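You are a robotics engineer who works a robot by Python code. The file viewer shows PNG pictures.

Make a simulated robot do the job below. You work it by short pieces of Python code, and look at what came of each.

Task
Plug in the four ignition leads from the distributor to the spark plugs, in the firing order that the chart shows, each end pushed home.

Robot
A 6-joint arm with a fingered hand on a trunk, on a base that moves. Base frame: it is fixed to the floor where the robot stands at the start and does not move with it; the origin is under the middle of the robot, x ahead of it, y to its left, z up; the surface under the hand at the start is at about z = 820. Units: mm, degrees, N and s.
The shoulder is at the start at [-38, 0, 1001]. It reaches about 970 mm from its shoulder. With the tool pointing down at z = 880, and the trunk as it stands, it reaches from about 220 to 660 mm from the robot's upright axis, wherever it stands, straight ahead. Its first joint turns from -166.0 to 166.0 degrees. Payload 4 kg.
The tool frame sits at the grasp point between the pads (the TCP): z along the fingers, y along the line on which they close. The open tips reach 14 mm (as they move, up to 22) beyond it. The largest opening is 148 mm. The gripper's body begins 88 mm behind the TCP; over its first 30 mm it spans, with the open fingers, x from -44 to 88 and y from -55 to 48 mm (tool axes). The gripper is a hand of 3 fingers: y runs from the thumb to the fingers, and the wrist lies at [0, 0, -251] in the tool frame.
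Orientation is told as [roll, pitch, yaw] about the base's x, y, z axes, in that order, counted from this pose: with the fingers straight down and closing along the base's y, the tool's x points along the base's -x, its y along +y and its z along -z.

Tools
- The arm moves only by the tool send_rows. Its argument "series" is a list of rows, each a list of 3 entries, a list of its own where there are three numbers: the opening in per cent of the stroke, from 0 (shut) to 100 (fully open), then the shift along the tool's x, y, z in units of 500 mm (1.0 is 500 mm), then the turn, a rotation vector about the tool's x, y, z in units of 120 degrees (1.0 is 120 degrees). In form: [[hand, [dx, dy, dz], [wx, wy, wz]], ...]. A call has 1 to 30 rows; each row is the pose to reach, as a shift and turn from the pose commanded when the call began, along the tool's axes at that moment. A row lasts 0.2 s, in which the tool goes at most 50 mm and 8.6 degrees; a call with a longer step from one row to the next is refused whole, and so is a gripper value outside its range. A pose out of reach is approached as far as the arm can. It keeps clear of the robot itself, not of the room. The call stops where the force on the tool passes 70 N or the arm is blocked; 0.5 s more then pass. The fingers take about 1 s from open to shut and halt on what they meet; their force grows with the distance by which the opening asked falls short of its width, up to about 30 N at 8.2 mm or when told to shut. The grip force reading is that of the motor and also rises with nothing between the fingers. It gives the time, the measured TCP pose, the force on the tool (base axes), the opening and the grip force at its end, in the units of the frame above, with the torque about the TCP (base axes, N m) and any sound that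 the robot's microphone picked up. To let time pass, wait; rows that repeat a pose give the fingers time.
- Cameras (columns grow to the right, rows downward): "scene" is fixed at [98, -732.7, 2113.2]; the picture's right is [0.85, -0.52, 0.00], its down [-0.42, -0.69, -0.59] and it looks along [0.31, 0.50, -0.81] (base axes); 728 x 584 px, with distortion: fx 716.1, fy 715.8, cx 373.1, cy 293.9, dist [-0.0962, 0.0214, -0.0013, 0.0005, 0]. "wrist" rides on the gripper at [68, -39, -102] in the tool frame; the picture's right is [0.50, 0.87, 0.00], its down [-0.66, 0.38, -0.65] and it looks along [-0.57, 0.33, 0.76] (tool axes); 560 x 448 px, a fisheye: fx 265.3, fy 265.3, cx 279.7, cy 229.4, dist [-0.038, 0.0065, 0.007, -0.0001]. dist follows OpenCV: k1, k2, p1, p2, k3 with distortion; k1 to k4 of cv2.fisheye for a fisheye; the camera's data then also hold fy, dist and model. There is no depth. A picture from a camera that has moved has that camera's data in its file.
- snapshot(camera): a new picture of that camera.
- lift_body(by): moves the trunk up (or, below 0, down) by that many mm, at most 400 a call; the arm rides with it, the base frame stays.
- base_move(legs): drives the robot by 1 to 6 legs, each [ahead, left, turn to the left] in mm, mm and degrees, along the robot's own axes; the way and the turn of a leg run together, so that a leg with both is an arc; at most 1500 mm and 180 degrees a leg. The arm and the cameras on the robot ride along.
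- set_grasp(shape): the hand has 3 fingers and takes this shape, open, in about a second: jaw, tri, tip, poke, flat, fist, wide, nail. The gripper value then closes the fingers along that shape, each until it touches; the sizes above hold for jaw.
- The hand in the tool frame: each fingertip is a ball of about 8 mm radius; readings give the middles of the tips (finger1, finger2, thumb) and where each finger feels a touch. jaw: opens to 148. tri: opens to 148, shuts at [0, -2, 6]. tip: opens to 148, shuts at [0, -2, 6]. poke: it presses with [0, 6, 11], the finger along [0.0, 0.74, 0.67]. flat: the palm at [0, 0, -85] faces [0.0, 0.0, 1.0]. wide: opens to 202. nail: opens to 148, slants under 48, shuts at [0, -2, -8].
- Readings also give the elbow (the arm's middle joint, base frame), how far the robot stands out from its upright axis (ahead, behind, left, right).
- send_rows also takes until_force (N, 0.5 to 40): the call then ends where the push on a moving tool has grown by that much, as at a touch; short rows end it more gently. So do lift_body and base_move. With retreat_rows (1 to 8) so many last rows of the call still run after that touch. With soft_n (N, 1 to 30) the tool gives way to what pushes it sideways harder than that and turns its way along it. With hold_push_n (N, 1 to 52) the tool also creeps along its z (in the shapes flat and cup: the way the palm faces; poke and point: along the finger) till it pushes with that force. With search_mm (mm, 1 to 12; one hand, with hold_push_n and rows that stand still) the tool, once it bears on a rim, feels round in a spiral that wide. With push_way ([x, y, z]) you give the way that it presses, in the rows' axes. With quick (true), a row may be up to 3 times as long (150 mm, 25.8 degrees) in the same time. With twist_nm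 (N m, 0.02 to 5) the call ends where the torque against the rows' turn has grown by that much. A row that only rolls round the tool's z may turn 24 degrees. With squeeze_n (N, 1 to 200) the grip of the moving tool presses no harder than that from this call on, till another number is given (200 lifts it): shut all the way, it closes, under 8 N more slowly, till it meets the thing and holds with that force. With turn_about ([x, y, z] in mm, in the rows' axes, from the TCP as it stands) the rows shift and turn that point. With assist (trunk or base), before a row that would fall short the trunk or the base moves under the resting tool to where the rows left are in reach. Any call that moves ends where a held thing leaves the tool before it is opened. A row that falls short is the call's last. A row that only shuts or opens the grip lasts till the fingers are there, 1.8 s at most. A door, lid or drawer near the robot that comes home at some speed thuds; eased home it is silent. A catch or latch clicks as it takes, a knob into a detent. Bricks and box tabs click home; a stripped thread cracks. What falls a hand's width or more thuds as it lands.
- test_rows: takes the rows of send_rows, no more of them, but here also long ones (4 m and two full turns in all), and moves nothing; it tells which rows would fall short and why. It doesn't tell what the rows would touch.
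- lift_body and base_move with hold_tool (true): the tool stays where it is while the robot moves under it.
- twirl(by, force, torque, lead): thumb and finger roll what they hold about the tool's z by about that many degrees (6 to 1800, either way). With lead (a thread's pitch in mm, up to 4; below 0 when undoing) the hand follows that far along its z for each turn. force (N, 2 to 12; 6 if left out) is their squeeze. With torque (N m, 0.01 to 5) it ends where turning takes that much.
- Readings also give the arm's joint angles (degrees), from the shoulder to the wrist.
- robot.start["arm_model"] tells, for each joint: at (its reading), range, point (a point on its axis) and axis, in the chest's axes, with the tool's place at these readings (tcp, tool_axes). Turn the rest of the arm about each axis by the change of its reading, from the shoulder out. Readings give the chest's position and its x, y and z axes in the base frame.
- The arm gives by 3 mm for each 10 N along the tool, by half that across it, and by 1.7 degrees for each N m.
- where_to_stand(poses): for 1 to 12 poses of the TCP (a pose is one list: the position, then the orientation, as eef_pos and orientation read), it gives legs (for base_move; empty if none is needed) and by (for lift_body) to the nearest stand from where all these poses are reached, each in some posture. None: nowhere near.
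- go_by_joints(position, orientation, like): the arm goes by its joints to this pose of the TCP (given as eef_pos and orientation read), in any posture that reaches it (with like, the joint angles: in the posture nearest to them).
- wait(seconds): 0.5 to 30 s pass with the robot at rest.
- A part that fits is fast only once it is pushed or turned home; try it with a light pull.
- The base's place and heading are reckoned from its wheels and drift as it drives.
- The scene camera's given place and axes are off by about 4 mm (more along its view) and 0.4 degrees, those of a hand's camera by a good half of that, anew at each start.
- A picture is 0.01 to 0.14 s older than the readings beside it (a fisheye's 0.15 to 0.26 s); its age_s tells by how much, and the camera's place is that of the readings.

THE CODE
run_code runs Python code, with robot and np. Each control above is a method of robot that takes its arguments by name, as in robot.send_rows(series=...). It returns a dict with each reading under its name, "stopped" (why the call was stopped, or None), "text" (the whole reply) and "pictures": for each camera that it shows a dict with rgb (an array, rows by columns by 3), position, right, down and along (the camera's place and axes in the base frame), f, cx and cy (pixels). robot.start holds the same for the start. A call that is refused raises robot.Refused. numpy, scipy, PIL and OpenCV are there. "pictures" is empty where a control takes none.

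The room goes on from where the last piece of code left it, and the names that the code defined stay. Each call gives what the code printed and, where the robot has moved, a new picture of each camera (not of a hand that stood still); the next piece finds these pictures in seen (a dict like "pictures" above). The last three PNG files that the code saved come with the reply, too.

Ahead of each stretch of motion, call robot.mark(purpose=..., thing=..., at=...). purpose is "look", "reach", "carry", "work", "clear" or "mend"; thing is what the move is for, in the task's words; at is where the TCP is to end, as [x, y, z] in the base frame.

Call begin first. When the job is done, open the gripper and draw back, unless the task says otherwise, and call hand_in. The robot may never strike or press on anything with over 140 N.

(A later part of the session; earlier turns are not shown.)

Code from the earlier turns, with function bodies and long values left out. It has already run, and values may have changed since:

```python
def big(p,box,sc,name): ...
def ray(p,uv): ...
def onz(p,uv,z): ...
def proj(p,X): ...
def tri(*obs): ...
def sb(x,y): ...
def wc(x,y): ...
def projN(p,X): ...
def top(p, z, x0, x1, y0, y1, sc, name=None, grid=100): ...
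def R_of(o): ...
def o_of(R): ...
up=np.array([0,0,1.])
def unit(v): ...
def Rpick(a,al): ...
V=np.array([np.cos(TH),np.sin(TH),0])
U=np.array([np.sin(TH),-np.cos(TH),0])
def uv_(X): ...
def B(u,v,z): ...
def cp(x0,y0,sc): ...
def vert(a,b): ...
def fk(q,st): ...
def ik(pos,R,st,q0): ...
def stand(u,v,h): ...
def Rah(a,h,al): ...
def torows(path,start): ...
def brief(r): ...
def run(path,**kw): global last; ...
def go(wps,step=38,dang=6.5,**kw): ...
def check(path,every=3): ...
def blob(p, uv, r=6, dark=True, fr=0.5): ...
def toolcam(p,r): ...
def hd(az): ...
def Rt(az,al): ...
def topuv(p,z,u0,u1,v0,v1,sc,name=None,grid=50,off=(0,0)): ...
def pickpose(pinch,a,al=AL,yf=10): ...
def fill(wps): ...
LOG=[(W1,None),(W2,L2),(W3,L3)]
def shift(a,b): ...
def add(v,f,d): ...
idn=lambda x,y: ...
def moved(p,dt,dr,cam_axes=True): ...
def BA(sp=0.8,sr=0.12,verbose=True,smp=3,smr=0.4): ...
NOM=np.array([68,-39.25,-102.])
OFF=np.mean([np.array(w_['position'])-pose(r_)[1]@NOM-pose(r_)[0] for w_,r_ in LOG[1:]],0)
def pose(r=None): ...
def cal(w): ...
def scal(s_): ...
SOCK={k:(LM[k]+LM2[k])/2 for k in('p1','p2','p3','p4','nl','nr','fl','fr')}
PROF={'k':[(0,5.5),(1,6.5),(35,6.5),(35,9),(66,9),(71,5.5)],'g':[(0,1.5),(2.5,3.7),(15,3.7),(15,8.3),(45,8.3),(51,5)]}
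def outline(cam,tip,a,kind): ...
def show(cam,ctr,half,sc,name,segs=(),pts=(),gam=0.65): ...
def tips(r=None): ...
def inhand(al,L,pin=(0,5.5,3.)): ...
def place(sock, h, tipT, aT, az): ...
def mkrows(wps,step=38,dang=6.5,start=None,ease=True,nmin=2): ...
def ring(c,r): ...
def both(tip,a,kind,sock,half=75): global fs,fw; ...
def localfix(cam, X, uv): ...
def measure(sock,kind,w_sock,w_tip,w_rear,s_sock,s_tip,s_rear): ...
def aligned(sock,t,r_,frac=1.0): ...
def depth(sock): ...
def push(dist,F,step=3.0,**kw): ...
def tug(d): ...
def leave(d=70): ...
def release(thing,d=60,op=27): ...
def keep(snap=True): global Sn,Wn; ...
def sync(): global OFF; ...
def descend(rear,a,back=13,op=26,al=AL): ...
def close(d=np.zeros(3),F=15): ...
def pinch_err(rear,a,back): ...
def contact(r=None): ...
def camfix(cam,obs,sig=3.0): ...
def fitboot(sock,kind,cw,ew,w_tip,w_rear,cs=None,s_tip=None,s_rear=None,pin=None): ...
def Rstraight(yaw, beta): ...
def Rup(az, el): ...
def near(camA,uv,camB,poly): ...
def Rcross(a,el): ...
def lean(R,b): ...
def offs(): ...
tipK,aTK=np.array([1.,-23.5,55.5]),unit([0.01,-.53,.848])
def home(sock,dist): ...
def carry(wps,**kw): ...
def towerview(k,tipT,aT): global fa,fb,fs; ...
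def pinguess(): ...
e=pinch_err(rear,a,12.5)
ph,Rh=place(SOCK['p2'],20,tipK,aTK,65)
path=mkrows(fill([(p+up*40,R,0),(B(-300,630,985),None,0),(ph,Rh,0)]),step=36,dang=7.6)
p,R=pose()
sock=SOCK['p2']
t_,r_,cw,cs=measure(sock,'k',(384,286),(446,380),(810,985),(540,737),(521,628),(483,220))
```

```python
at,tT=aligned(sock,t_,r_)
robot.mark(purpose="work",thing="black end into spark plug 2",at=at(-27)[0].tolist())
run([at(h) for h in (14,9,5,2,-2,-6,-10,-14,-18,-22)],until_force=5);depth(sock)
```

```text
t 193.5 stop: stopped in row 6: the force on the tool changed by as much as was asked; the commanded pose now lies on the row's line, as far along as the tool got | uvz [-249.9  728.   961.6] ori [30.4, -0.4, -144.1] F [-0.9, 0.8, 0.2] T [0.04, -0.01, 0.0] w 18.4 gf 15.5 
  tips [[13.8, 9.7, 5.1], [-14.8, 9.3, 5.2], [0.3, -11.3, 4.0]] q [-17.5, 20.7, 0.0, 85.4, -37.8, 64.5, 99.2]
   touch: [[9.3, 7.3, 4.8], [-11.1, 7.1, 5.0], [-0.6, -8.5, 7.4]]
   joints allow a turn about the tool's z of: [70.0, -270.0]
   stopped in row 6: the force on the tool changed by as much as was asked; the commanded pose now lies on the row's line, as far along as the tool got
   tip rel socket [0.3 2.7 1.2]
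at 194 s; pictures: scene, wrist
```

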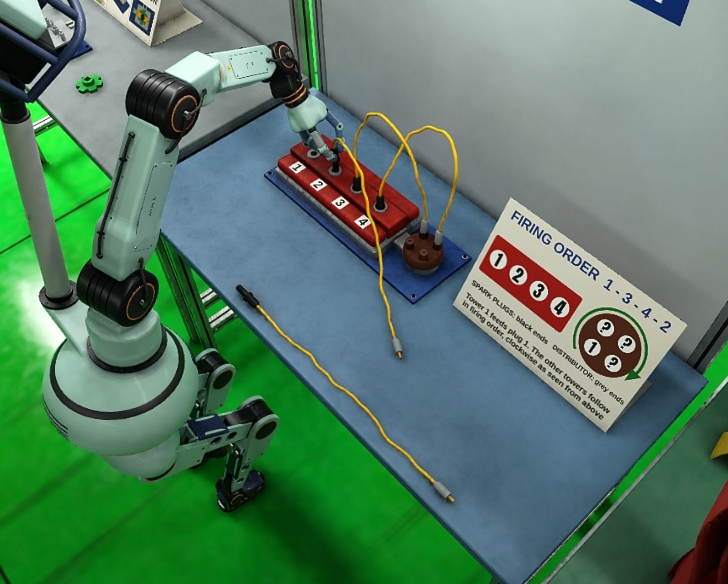

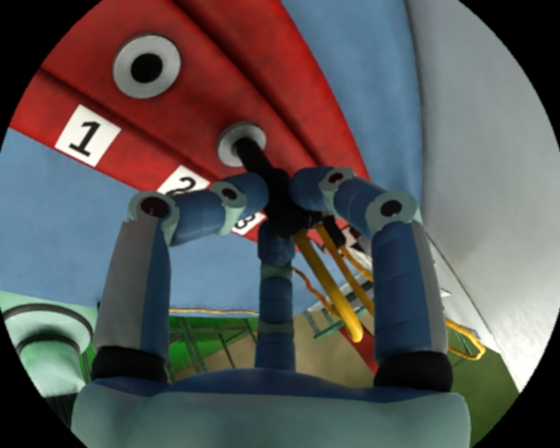

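```python
old=OFF.copy();keep();sync();print(uv_(OFF-old));depth(sock);p,R=pose()
both(p+R@tT,unit(R@aTK),'k',sock)
```

```text
cam in tool [  65.3  -38.9 -102.1] # 40
[ 1.3 -2.3  0.3]
   tip rel socket [1.6 0.4 1.6]
at 194 s; pictures: a.png, b.png
```

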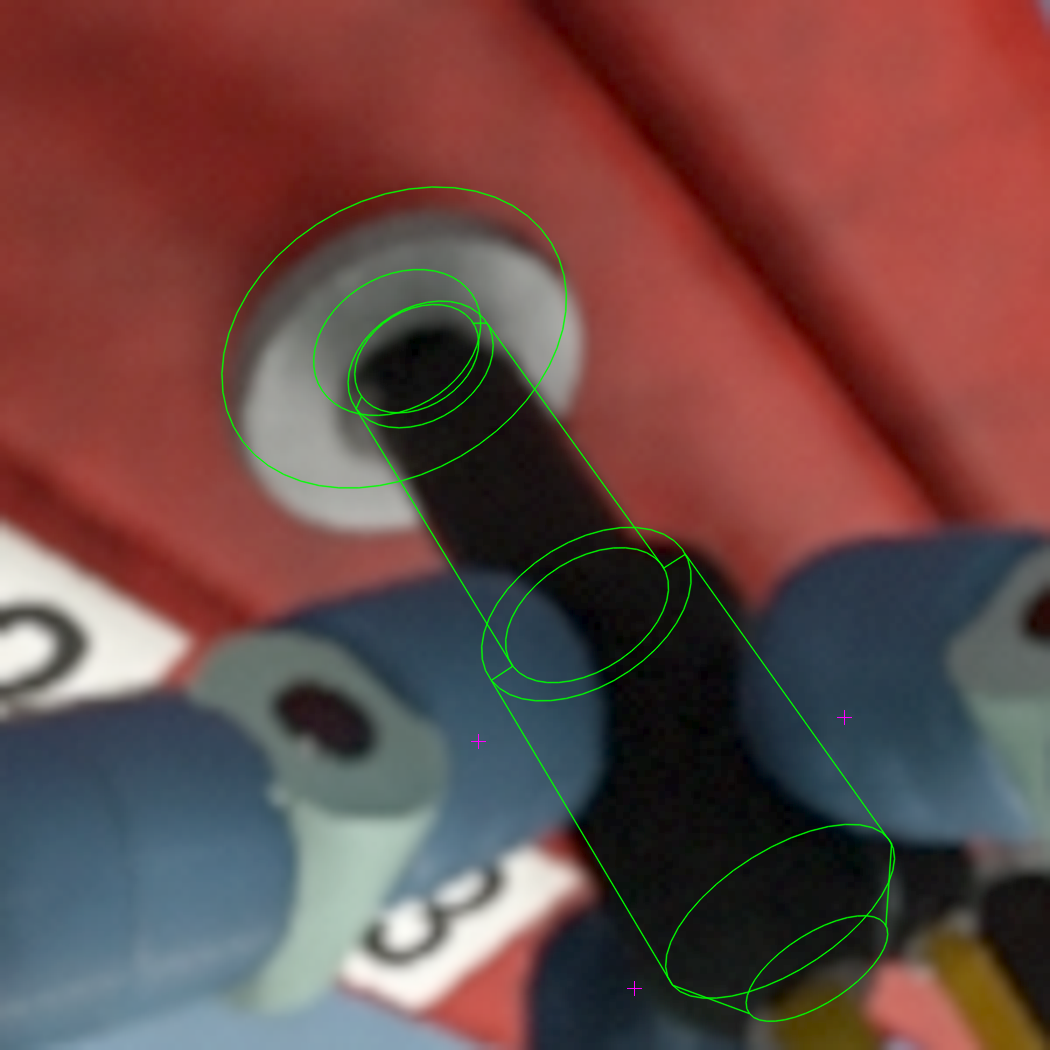

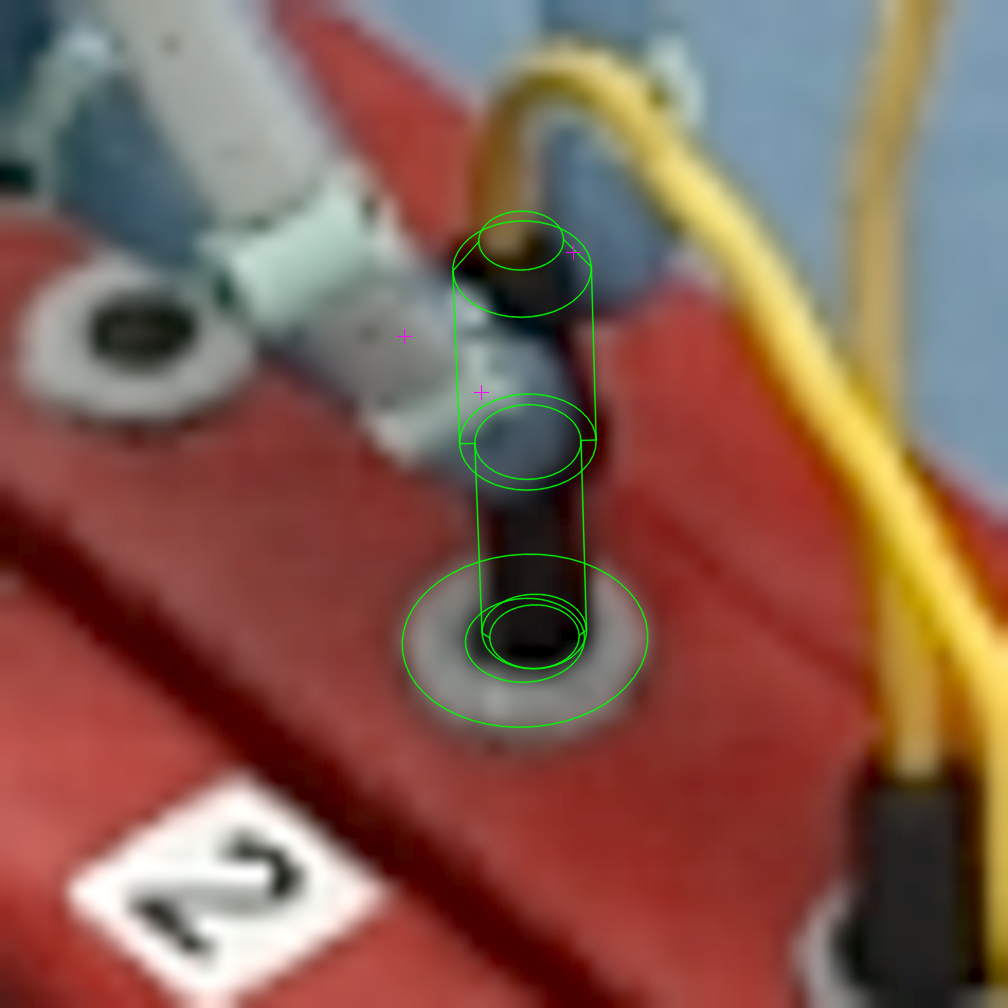

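```python
t_,r_,cw,cs=measure(sock,'k',(417,384),(437,378),(812,1003),(522,648),(532,636),(507,243))
```

```text
cam shifts [-2.9  1.1 -2.7] [-0.3  0.8  0.8]
tip-sock [0.1 1.8 1.1] [0.0, 0.0] rear-sock [ 0.9  0.9 72.6] [0.4, 0.4] len 71.5 lean deg [-0.7  0.7]
tip in tool [  1.8 -21.2  53.9] rear in tool [ 0.1 15.3 -7.6]
at 194 s; pictures: none, as the robot has not moved
```

```python
at,tT=aligned(sock,t_,r_,frac=0)
run([at(h) for h in (1.5,0,-3,-6,-10,-14,-18,-22)],until_force=5);depth(sock)
```

```text
t 194.9 stop: stopped in row 4: the force on the tool changed by as much as was asked; the commanded pose now lies on the row's line, as far along as the tool got | uvz [-249.2  723.3  962.7] ori [30.4, -0.4, -144.1] F [-0.2, 0.2, 1.2] T [0.05, -0.02, -0.01] w 18.0 gf 14.6 
  tips [[13.8, 9.7, 5.1], [-14.8, 9.3, 5.2], [0.3, -11.3, 4.0]] q [-17.6, 20.5, 0.0, 85.8, -37.8, 64.4, 99.4]
   touch: [[9.2, 7.6, 4.7], [-10.8, 6.2, 4.8], [-1.0, -7.6, 7.1]]
   joints allow a turn about the tool's z of: [70.0, -270.0]
   stopped in row 4: the force on the tool changed by as much as was asked; the commanded pose now lies on the row's line, as far along as the tool got
   tip rel socket [-0.5 -0.6  1.9]
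at 195 s; pictures: scene, wrist
```

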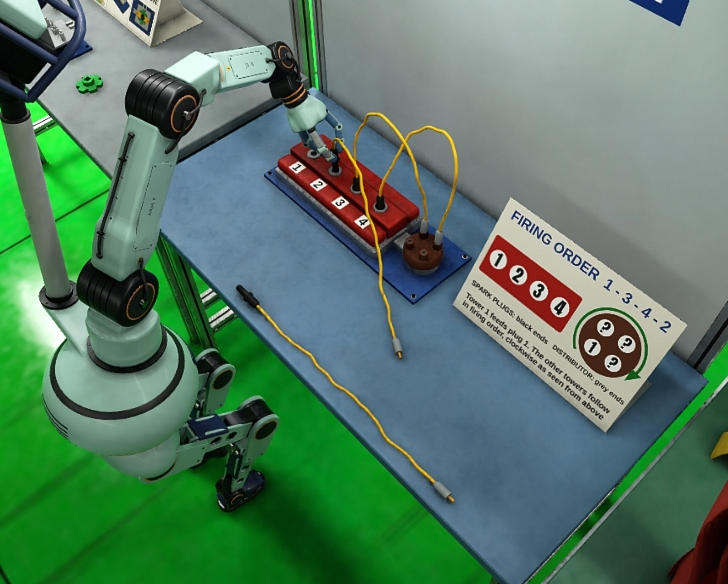

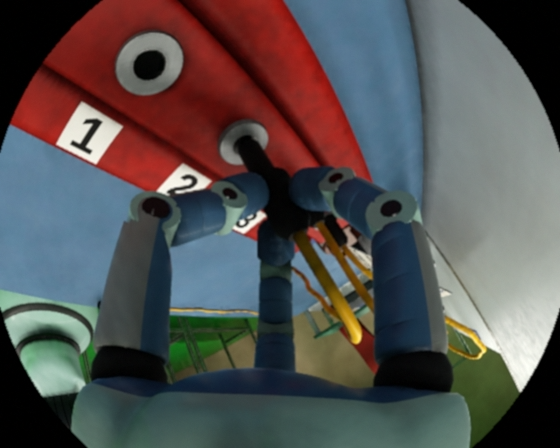

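```python
keep();sync();p,R=pose()
fw=show(cal(Wn),sock,32,16,'a.png',gam=0.5)
fs=show(scal(Sn),sock+up*15,16,32,'b.png',gam=0.55)
print(projN(cal(Wn),[sock]),projN(scal(Sn),[sock]))
print(uv_(np.array(Wn['position'])-sock))
```

```text
cam in tool [  69.8  -39.5 -100.2] # 41
[[241.3 140.6]] [[334.7 170.1]]
[-111.6   21.2  127.8]
at 195 s; pictures: a.png, b.png
```

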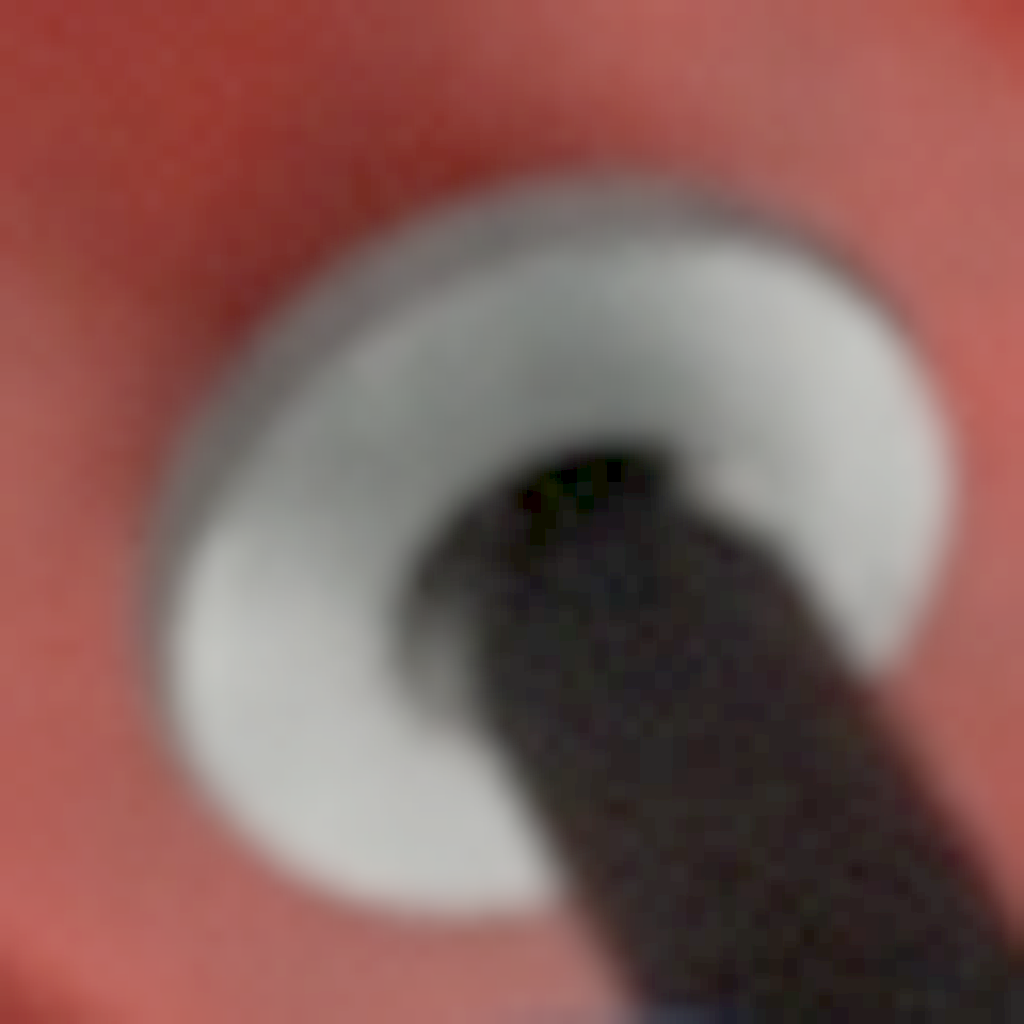

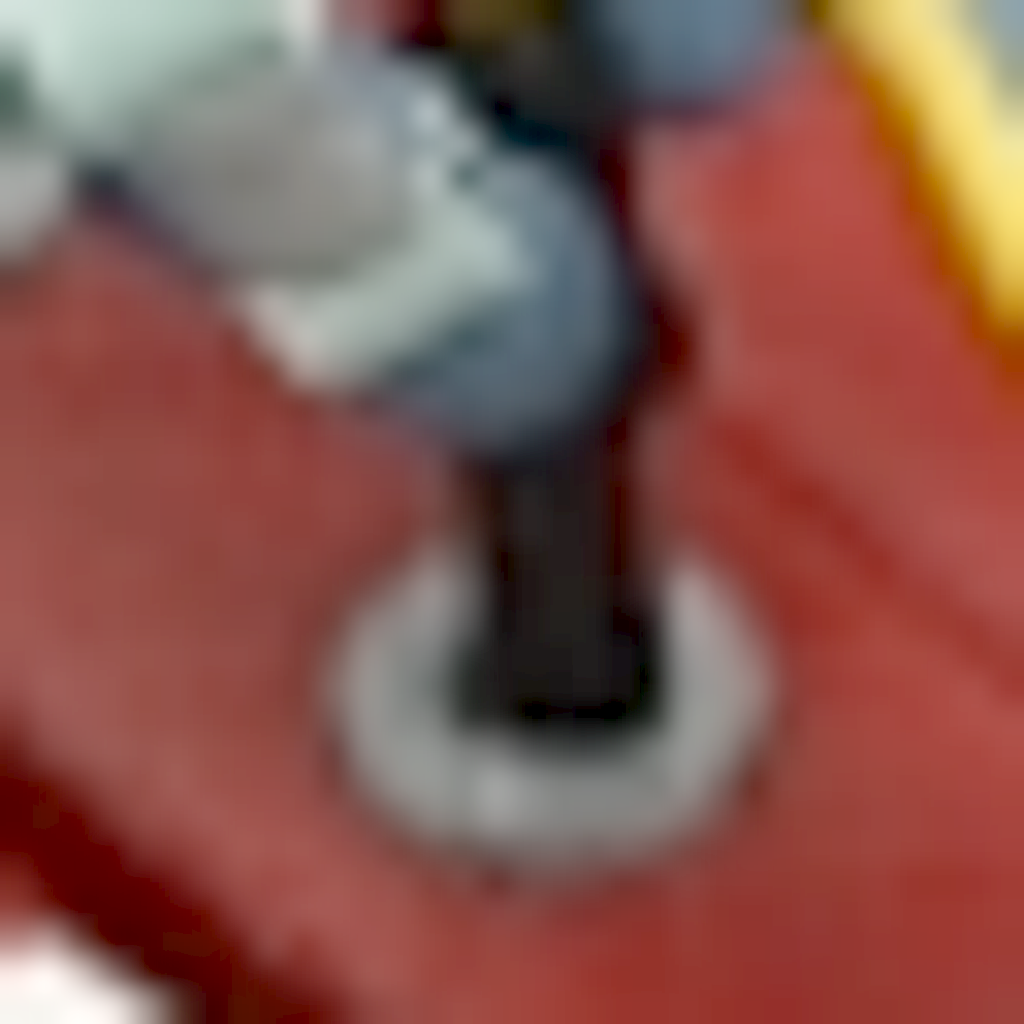

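```python
cw,ew=localfix(cal(Wn),sock,fw(562,582));cs,es=localfix(scal(Sn),sock,fs(553,700))
tw=onz(cw,fw(630,625),sock[2]+0.3);print(uv_(tw-sock))
a_=unit(t_-r_)
fw=show(cw,sock,32,16,'a.png',outline(cw,tw,a_,'k')+[ring(sock,8),ring(sock,16.5)],gam=0.5)
fs=show(cs,sock+up*15,16,32,'b.png',outline(cs,tw,a_,'k')+[ring(sock,8),ring(sock,16.5)],gam=0.55)
```

```text
[3.9 0.6 0.3]
at 195 s; pictures: a.png, b.png
```

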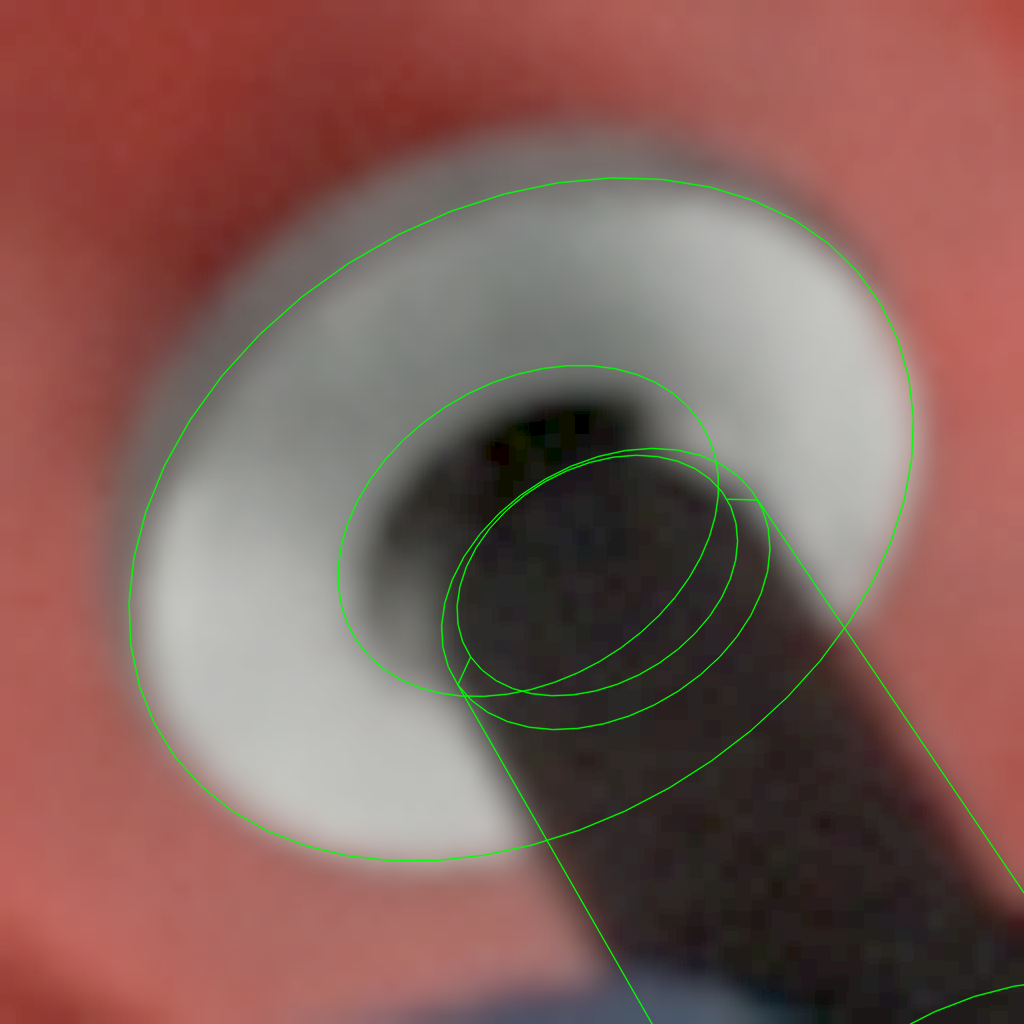

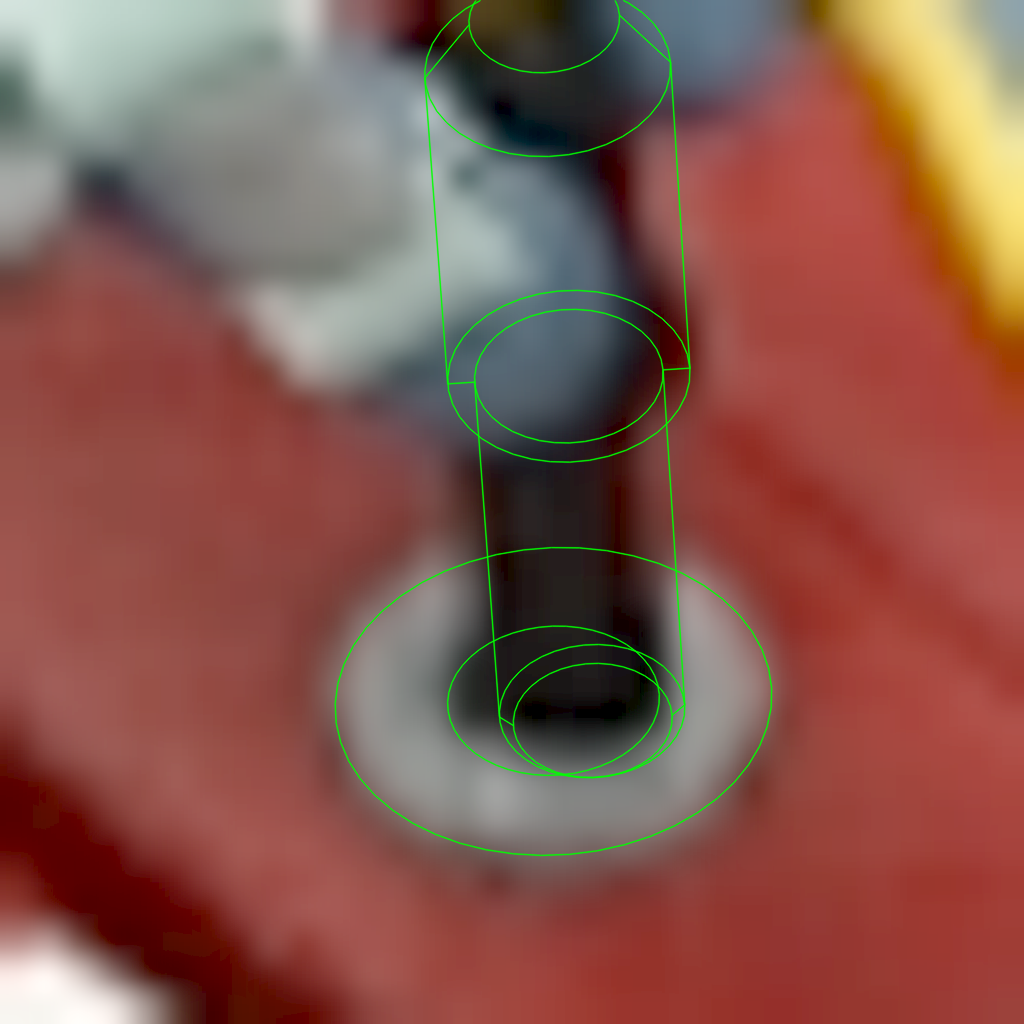

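```python
p,R=pose();d=-1.8*U-0.9*V
tT=R.T@(sock-d+up*1.5-p)
run([(p+d+up*h,R,0) for h in (0.5,-1.5,-4,-8,-12,-16,-20,-24)],until_force=6);depth(sock)
```

```text
t 196.3 stop: stopped in row 4: the force on the tool changed by as much as was asked; the commanded pose now lies on the row's line, as far along as the tool got | uvz [-250.9  724.3  959.3] ori [30.3, -0.4, -144.0] F [0.4, 1.3, 1.1] T [0.05, 0.0, 0.0] w 18.8 gf 15.3 
  tips [[13.8, 9.7, 5.1], [-14.8, 9.3, 5.2], [0.3, -11.3, 4.0]] q [-17.8, 20.3, 0.0, 86.2, -37.8, 64.1, 99.7]
   touch: [[10.6, 7.3, 5.3], [-10.2, 7.1, 4.1], [-0.9, -7.0, 6.7]]
   joints allow a turn about the tool's z of: [70.0, -270.0]
   stopped in row 4: the force on the tool changed by as much as was asked; the commanded pose now lies on the row's line, as far along as the tool got
   tip rel socket [ 0.1  0.1 -0.2]
at 196 s; pictures: scene, wrist
```

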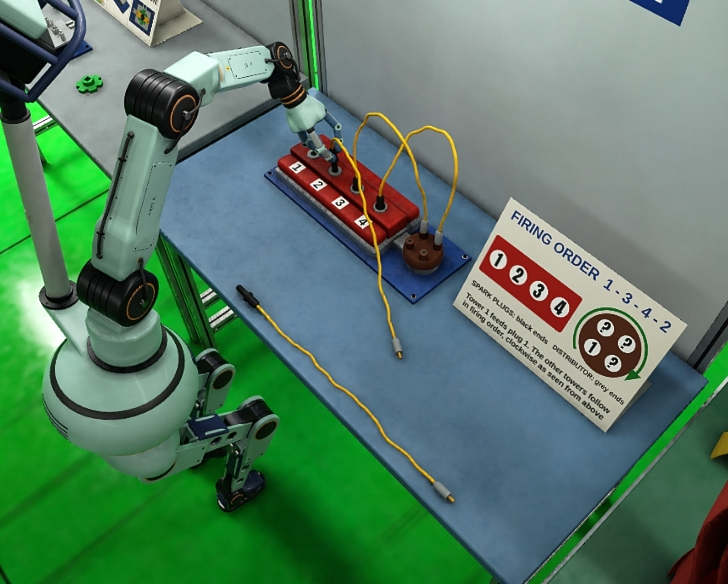

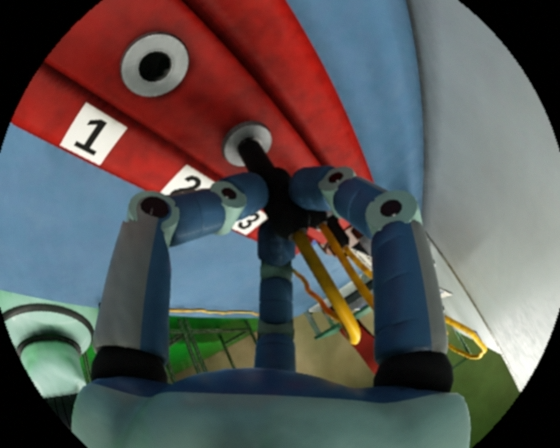

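```python
keep();sync();p,R=pose()
print(uv_(np.array(Wn['position'])-sock))
fw=show(cal(Wn),(247,146),32,16,'a.png',gam=0.5)
fs=show(scal(Sn),sock+up*15,16,32,'b.png',gam=0.55)
print(PROF)
for i in range(len(LOG)-12,len(LOG)): print(i,uv_(np.array(LOG[i][1]['eef_pos'])),LOG[i][1]['joint angles'])
```

```text
cam in tool [  66.6  -40.4 -104.6] # 42
[-114.6   18.   127.9]
{'k': [(0, 6), (1, 7), (36, 7), (36, 9), (67, 9), (72, 5.5)], 'g': [(0, 2.4), (1, 3.2), (15, 3.2), (15, 8.1), (45, 8.1), (51, 5)]}
31 [278.2 593.5 844.3] [29.7, 41.0, 0.0, 87.5, -73.6, 52.4, -51.3]
32 [  54.6  615.9 1053. ] [27.8, 5.1, 0.0, 91.3, -6.3, 58.0, -31.2]
33 [  54.2  618.1 1051.9] [27.9, 5.3, 0.0, 91.0, -5.6, 58.0, -31.5]
34 [ 35.8 739.9 952.7] [25.6, 17.4, 0.0, 93.1, 16.1, 30.5, -14.9]
35 [ 35.7 744.2 932.1] [26.1, 20.4, 0.0, 91.0, 18.7, 32.7, -16.8]
36 [ 30.  718.8 992.5] [27.2, 13.3, 0.0, 91.5, 16.5, 39.6, -14.8]
37 [-328.5  514.6  889.3] [15.0, 15.8, 0.0, 128.0, 64.6, 69.6, 25.5]
38 [-332.5  514.   841.9] [13.9, 22.3, 0.0, 128.4, 68.1, 65.9, 18.5]
39 [-253.3  724.4  977.8] [-18.8, 20.1, 0.0, 84.2, -39.1, 67.3, 99.6]
40 [-249.2  727.4  960.6] [-17.5, 20.7, 0.0, 85.4, -37.8, 64.5, 99.2]
41 [-249.8  725.   961.4] [-17.6, 20.5, 0.0, 85.8, -37.8, 64.4, 99.4]
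42 [-251.3  724.2  959.7] [-17.8, 20.3, 0.0, 86.2, -37.8, 64.1, 99.7]
at 196 s; pictures: a.png, b.png
```

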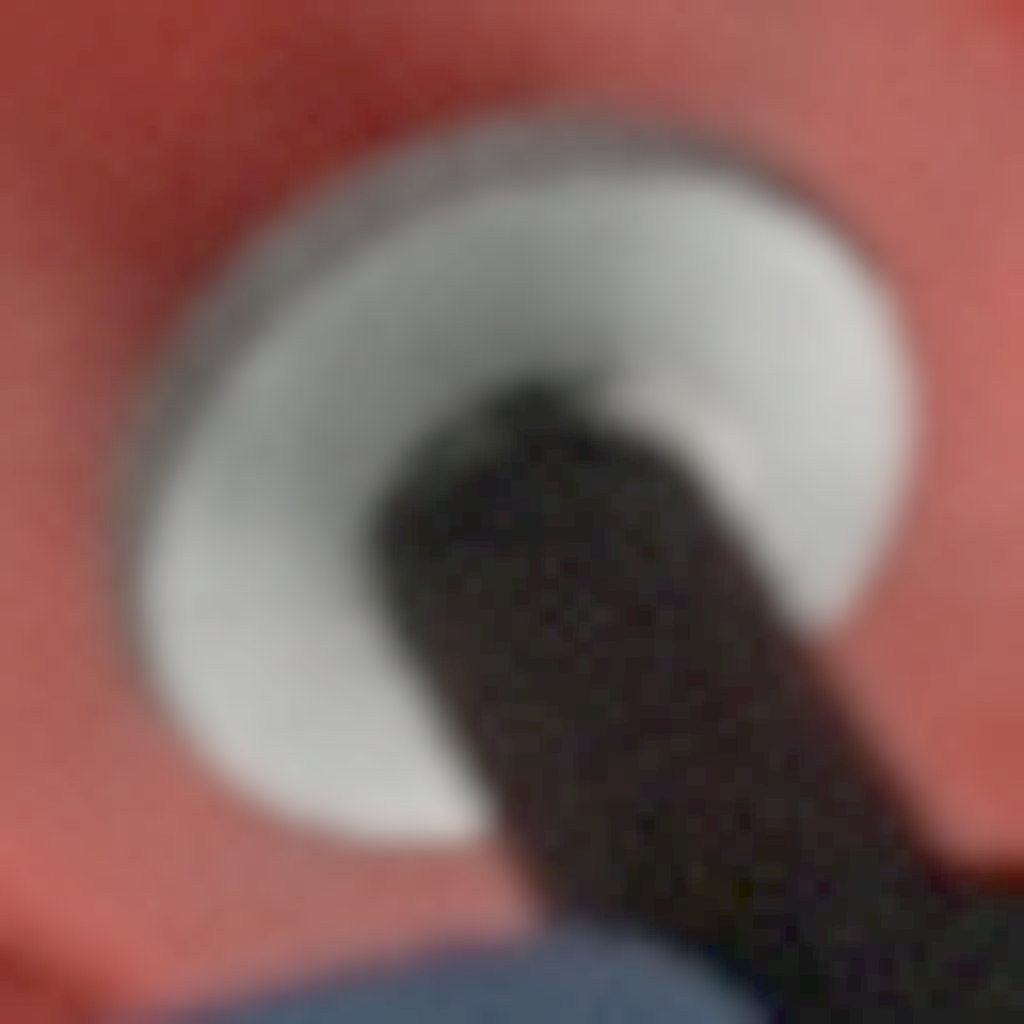

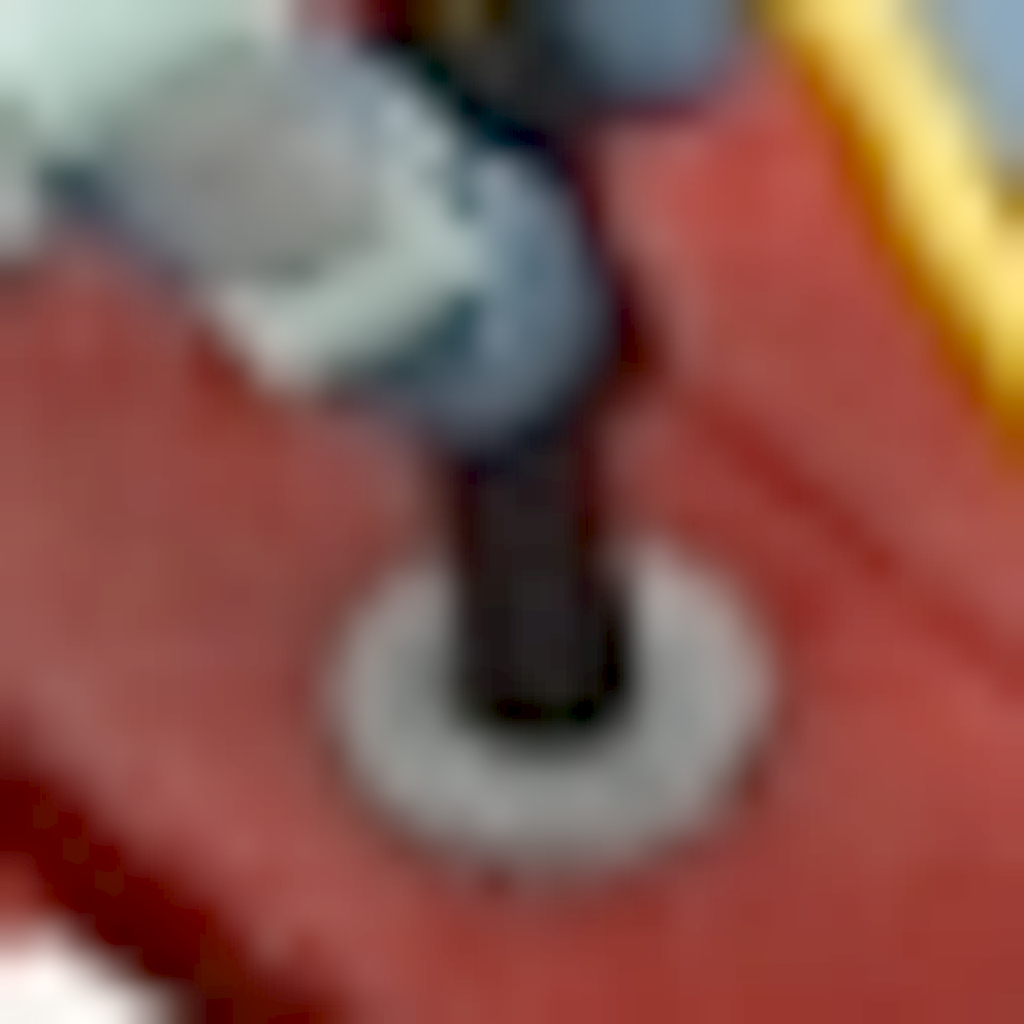

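```python
p,R=pose();d=0.9*U+0.55*V
tT=R.T@(sock-d-p)
run([(p+d+up*0.3,R,0)])
p,R=pose()
last=robot.send_rows(series=[[0,[0,0,0],[0,0,0]]]*3,hold_push_n=10,search_mm=2.5,push_way=(R.T@(-up)).tolist());brief(last);depth(sock);print(last['text'])
```

```text
t 196.8 stop: None | uvz [-251.7  720.1  961.6] ori [30.2, -0.2, -144.0] F [-0.5, 1.5, 0.8] T [0.08, 0.01, 0.0] w 18.5 gf 14.9 
  tips [[13.8, 9.7, 5.1], [-14.8, 9.3, 5.2], [0.3, -11.3, 4.0]] q [-17.7, 20.3, 0.0, 86.2, -37.7, 64.0, 99.5]
   touch: [[9.8, 6.9, 5.6], [-9.7, 6.2, 3.1], [0.3, -8.0, 6.9]]
   joints allow a turn about the tool's z of: [70.0, -270.0]
t 201.2 stop: stopped in row 3: it sank and bears again, or is held from two sides; the commanded pose is now the measured one | uvz [-252.8  722.1  947.4] ori [30.7, -0.8, -143.8] F [1.5, 0.6, 3.1] T [0.1, -0.03, 0.01] w 18.5 gf 14.9 
  tips [[13.3, 9.4, 5.9], [-15.4, 9.7, 5.3], [0.3, -11.3, 4.0]] q [-17.9, 21.6, 0.0, 86.7, -38.7, 63.2, 100.8]
   mean force: [0.16, 1.57, 4.26]
   touch: [[8.9, 7.9, 3.3], [-10.0, 9.0, 3.3], [0.7, -7.7, 7.5]]
   joints allow a turn about the tool's z of: [70.0, -270.0]
   the tool went since the first touch: [0.7, 0.8, -13.6]
   stopped in row 3: it sank and bears again, or is held from two sides; the commanded pose is now the measured one
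   tip rel socket [ -0.8  -0.7 -13.5]
time_s: 201.2
eef_pos: [662.8, 385.3, 946.2]
orientation: [30.7, -0.8, -143.8]
ft_force: [1.5, 0.6, 3.1]
mean force: [0.16, 1.57, 4.26]
wrist_torque: [0.1, -0.03, 0.01]
gripper_width: 18.5
gripper_force: 14.9
shape: jaw
fingertips: [[13.3, 9.4, 5.9], [-15.4, 9.7, 5.3], [0.3, -11.3, 4.0]]
touch: [[8.9, 7.9, 3.3], [-10.0, 9.0, 3.3], [0.7, -7.7, 7.5]]
joint angles: [-17.9, 21.6, 0.0, 86.7, -38.7, 63.2, 100.8]
elbow: [313.0, 330.1, 1296.8]
joints allow a turn about the tool's z of: [70.0, -270.0]
the tool went since the first touch: [0.7, 0.8, -13.6]
trunk travel left (down, up): [-150.0, 167.0]
robot x, y, heading: [133.8, 239.1, 11.1]
stands out: [596.0, 316.0, 349.0, 260.0]
chest position: [70.8, 227.6, 1007.3]
chest axes: [[0.9627, 0.1868, -0.196], [-0.1905, 0.9817, 0.0], [0.1924, 0.0373, 0.9806]]
stopped in row 3: it sank and bears again, or is held from two sides; the commanded pose is now the measured one
at 201 s; pictures: scene, wrist
```

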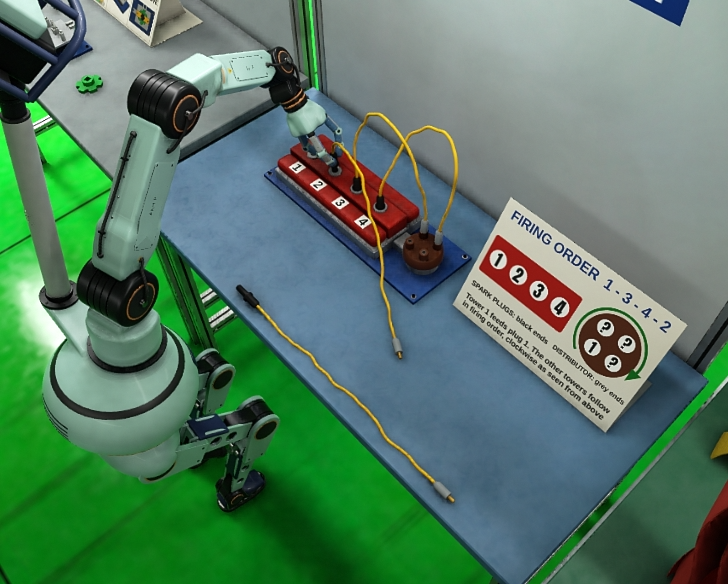

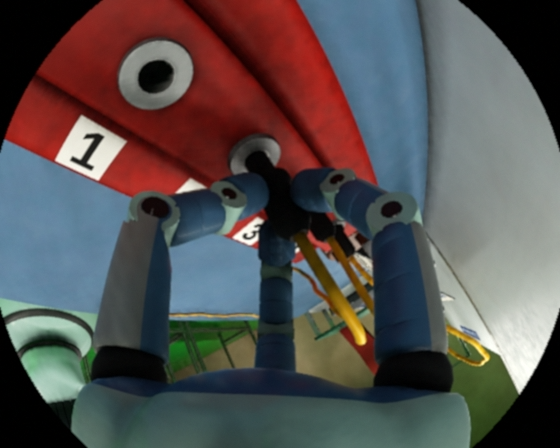

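```python
home(sock,29)
```

```text
t 203.6 stop: None | uvz [-253.3  722.7  924.3] ori [31.0, -0.6, -143.9] F [1.7, -0.9, 14.4] T [0.0, -0.01, 0.0] w 19.3 gf 15.0 
  tips [[14.2, 9.7, 3.8], [-14.9, 11.0, 5.3], [0.4, -9.8, 3.1]] q [-17.9, 23.3, 0.0, 88.1, -40.1, 60.8, 103.3]
   touch: [[9.7, 9.1, 5.3], [-11.2, 8.8, 4.8], [-1.1, -6.0, 6.1]]
   joints allow a turn about the tool's z of: [60.0, -270.0]
   heard: snap
   tip rel socket [ -1.1   0.2 -36.5]
t 204.5 stop: None | uvz [-252.8  723.   925.4] ori [30.5, -1.0, -143.9] F [3.0, 0.0, -5.4] T [0.1, 0.04, 0.01] w 18.1 gf 14.7 
  tips [[15.1, 9.5, 5.7], [-15.0, 8.6, 4.8], [-0.2, -11.8, 4.7]] q [-17.7, 22.8, 0.0, 88.1, -39.4, 61.1, 102.3]
   touch: [[9.6, 6.9, 5.0], [-10.5, 7.1, 4.7], [0.6, -8.3, 6.0]]
   joints allow a turn about the tool's z of: [70.0, -270.0]
   tip rel socket [ -0.9  -0.1 -35.5]
at 205 s; pictures: scene, wrist
```

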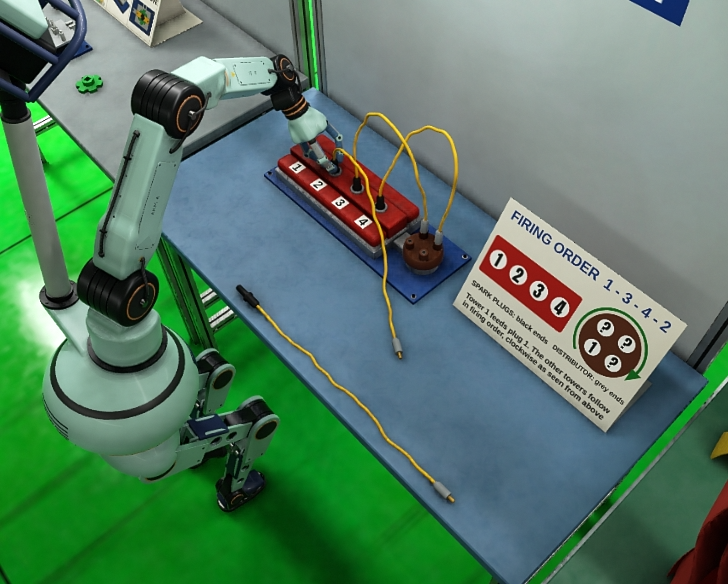

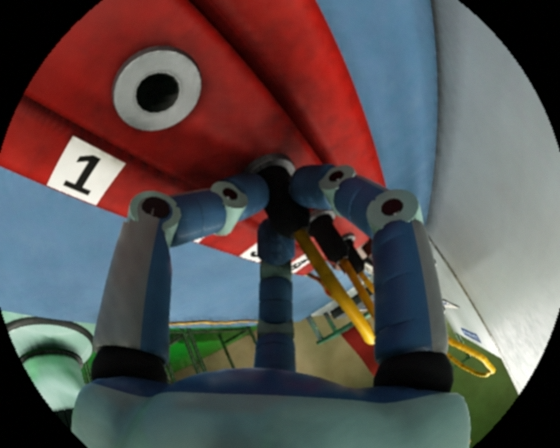

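```python
release("black end on spark plug 2")
keep();sync()
topuv(scal(Sn),830,100,260,460,600,6,'a.png',grid=20)
big(Sn,(280,90,480,380),3.5,'b.png')
```

```text
t 207.4 stop: None | uvz [-281.   711.8  992.3] ori [30.7, -0.8, -143.9] F [-0.4, -0.6, 0.5] T [0.03, 0.01, -0.02] w 40.9 gf 0.1 
  tips [[25.2, 14.1, 5.8], [-24.2, 13.7, 6.1], [0.9, -27.6, 5.1]] q [-21.6, 18.9, 0.0, 83.6, -37.4, 70.0, 100.0]
   joints allow a turn about the tool's z of: [70.0, -270.0]
cam in tool [  68.6  -38.2 -102.1] # 43
at 207 s; pictures: scene, wrist, a.png, b.png
```

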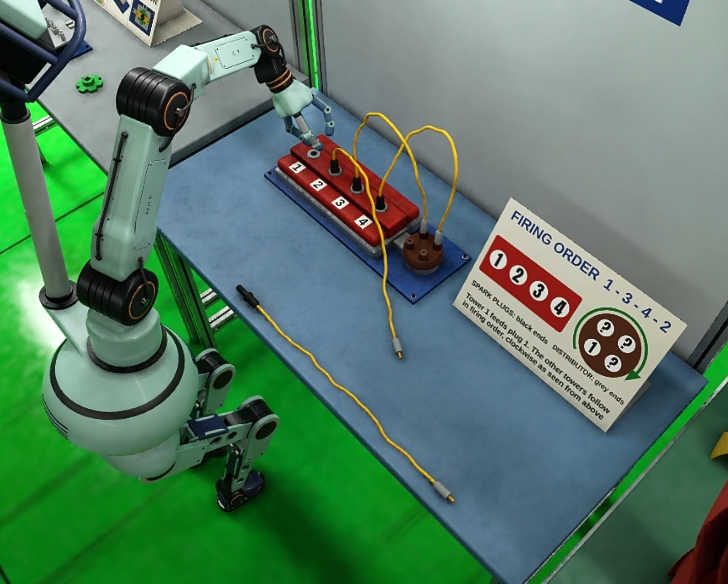

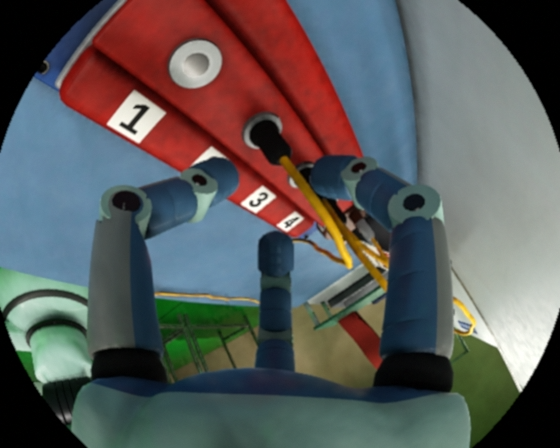

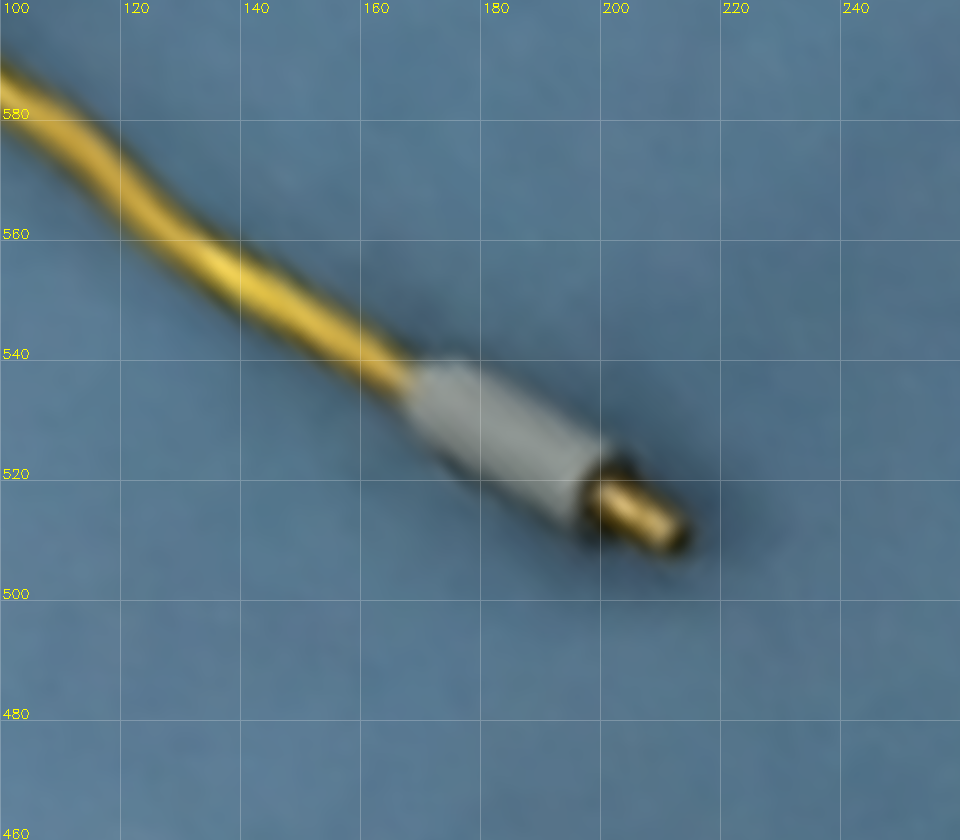

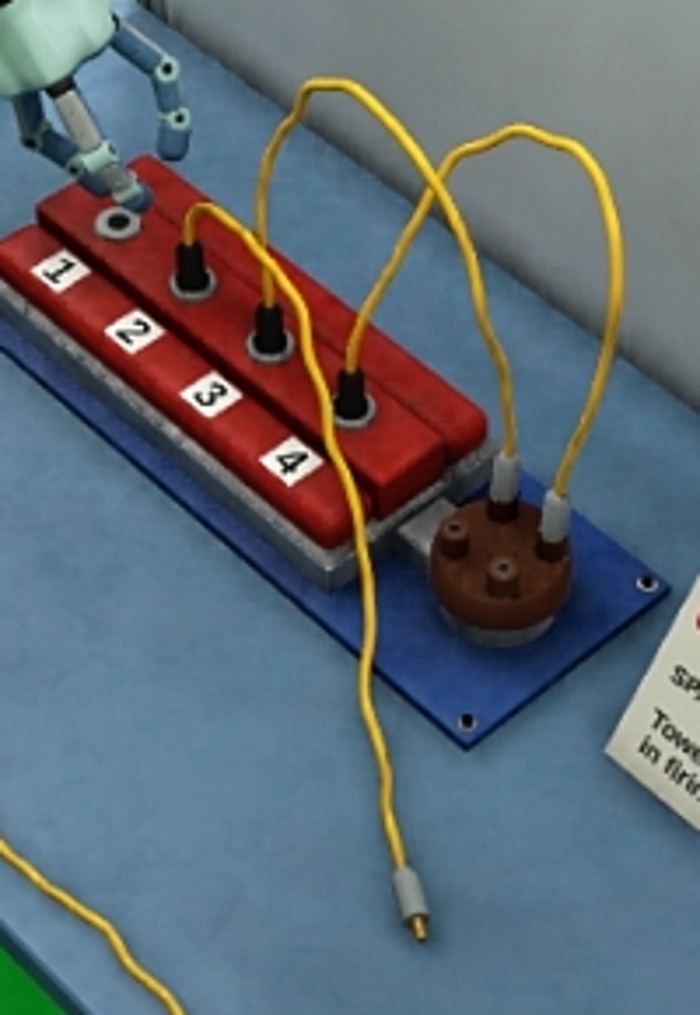

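```python
rear=B(168,536,830);a=unit(0.87*U-0.495*V)
pK,RK=pickpose(rear+a*13,a,yf=13)
path=mkrows(fill([(B(-270,650,1015),None,27),(B(-130,585,1020),None,27),(B(60,560,965),None,27),(pK+up*45-a*8,RK,26)]),step=42,dang=7.5)
print(len(path));check(path,2)
for p_,R_,h in path[::2]:
    print(uv_(p_),'cam',uv_(p_+R_@NOM),'z',uv_(R_[:,2]*100))
```

```text
21
0 [-280.7  696.5  999.2] [-22.2  16.8   0.   85.2 -35.9  71.3  96.3] 0.0 wrist [-395.5  650.2 1217.6]
2 [-267.5  647.  1015.4] [-21.1  10.9   0.   90.2 -30.7  74.9  79.9] 0.0 wrist [-374.2  624.1 1241.4]
4 [-223.6  617.6 1018.3] [-15.5   7.8   0.   93.5 -26.9  76.9  60.6] 0.0 wrist [-326.5  620.1 1247.3]
6 [-161.7  593.1 1019.8] [ -7.5   6.1   0.   95.6 -25.2  78.7  39.6] 0.0 wrist [-265.2  621.3 1246.7]
8 [-103.6  580.5 1018.4] [ -0.3   7.7   0.   94.6 -26.   81.   19.9] 0.0 wrist [-212.2  633.2 1238.4]
10 [ -46.4  573.5 1005.9] [  5.8  11.3   0.   93.3 -29.   81.7   2.5] 0.0 wrist [-164.1  647.7 1214.9]
12 [ 10.2 567.5 985.8] [ 10.9  15.8   0.   92.5 -33.8  80.6 -12.7] 0.0 wrist [-120.1  658.8 1180. ]
14 [ 63.6 559.3 963.5] [ 14.9  20.2   0.   92.7 -39.9  78.3 -25.7] 0.0 wrist [ -81.9  662.2 1140.2]
16 [113.2 548.6 935.9] [ 18.4  24.5   0.   94.2 -47.3  74.6 -36.1] 0.0 wrist [ -49.1  656.9 1093.8]
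18 [160.  536.7 900.9] [ 21.5  29.3   0.   96.4 -56.2  69.8 -43.8] 0.0 wrist [ -19.7  643.7 1039.7]
20 [173.9 532.6 889.2] [ 22.5  30.9   0.   97.2 -59.3  68.3 -45.6] 0.0 wrist [ -11.1  637.9 1022.2]
[-280.7  696.5  999.2] cam [-388.6  721.  1064.9] z [ 45.7  18.4 -87. ]
[-267.5  647.  1015.4] cam [-378.5  664.8 1078.1] z [ 42.5   9.1 -90.1]
[-223.6  617.6 1018.3] cam [-336.5  627.8 1079.3] z [ 41.   -1.  -91.2]
[-161.7  593.1 1019.8] cam [-275.1  595.3 1080.6] z [ 41.2 -11.3 -90.4]
[-103.6  580.5 1018.4] cam [-216.2  574.9 1080.5] z [ 43.3 -21.  -87.7]
[ -46.4  573.5 1005.9] cam [-156.8  560.7 1070.9] z [ 46.9 -29.6 -83.2]
[ 10.2 567.5 985.8] cam [ -96.9  548.6 1054.8] z [ 51.9 -36.4 -77.4]
[ 63.6 559.3 963.5] cam [ -39.2  535.9 1037.4] z [ 58.  -41.  -70.4]
[113.2 548.6 935.9] cam [  15.4  522.5 1015.4] z [ 64.7 -43.1 -62.9]
[160.  536.7 900.9] cam [ 67.6 509.8 986.4] z [ 71.6 -42.6 -55.3]
[173.9 532.6 889.2] cam [ 83.2 506.  976.5] z [ 73.7 -41.9 -53. ]
at 207 s; pictures: none, as the robot has not moved
```

```python
robot.mark(purpose="reach",thing="grey end of the third lead",at=(pK-up*5).tolist())
run(path);keep();sync()
topuv(cal(Wn),829.5,130,240,490,570,8,'a.png',grid=10)
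```

```text
t 212.1 stop: None | uvz [173.6 531.1 888.8] ori [-57.9, 0.2, -18.4] F [0.2, 0.1, -0.2] T [-0.02, 0.01, 0.0] w 39.2 gf 0.0 
  tips [[23.4, 12.4, 6.1], [-23.7, 12.0, 6.4], [-0.1, -27.1, 6.5]] q [22.5, 31.2, 0.0, 97.1, -59.4, 68.1, -45.7]
   joints allow a turn about the tool's z of: [210.0, -120.0]
cam in tool [  65.8  -37.7 -102. ] # 44
at 212 s; pictures: scene, wrist, a.png
```

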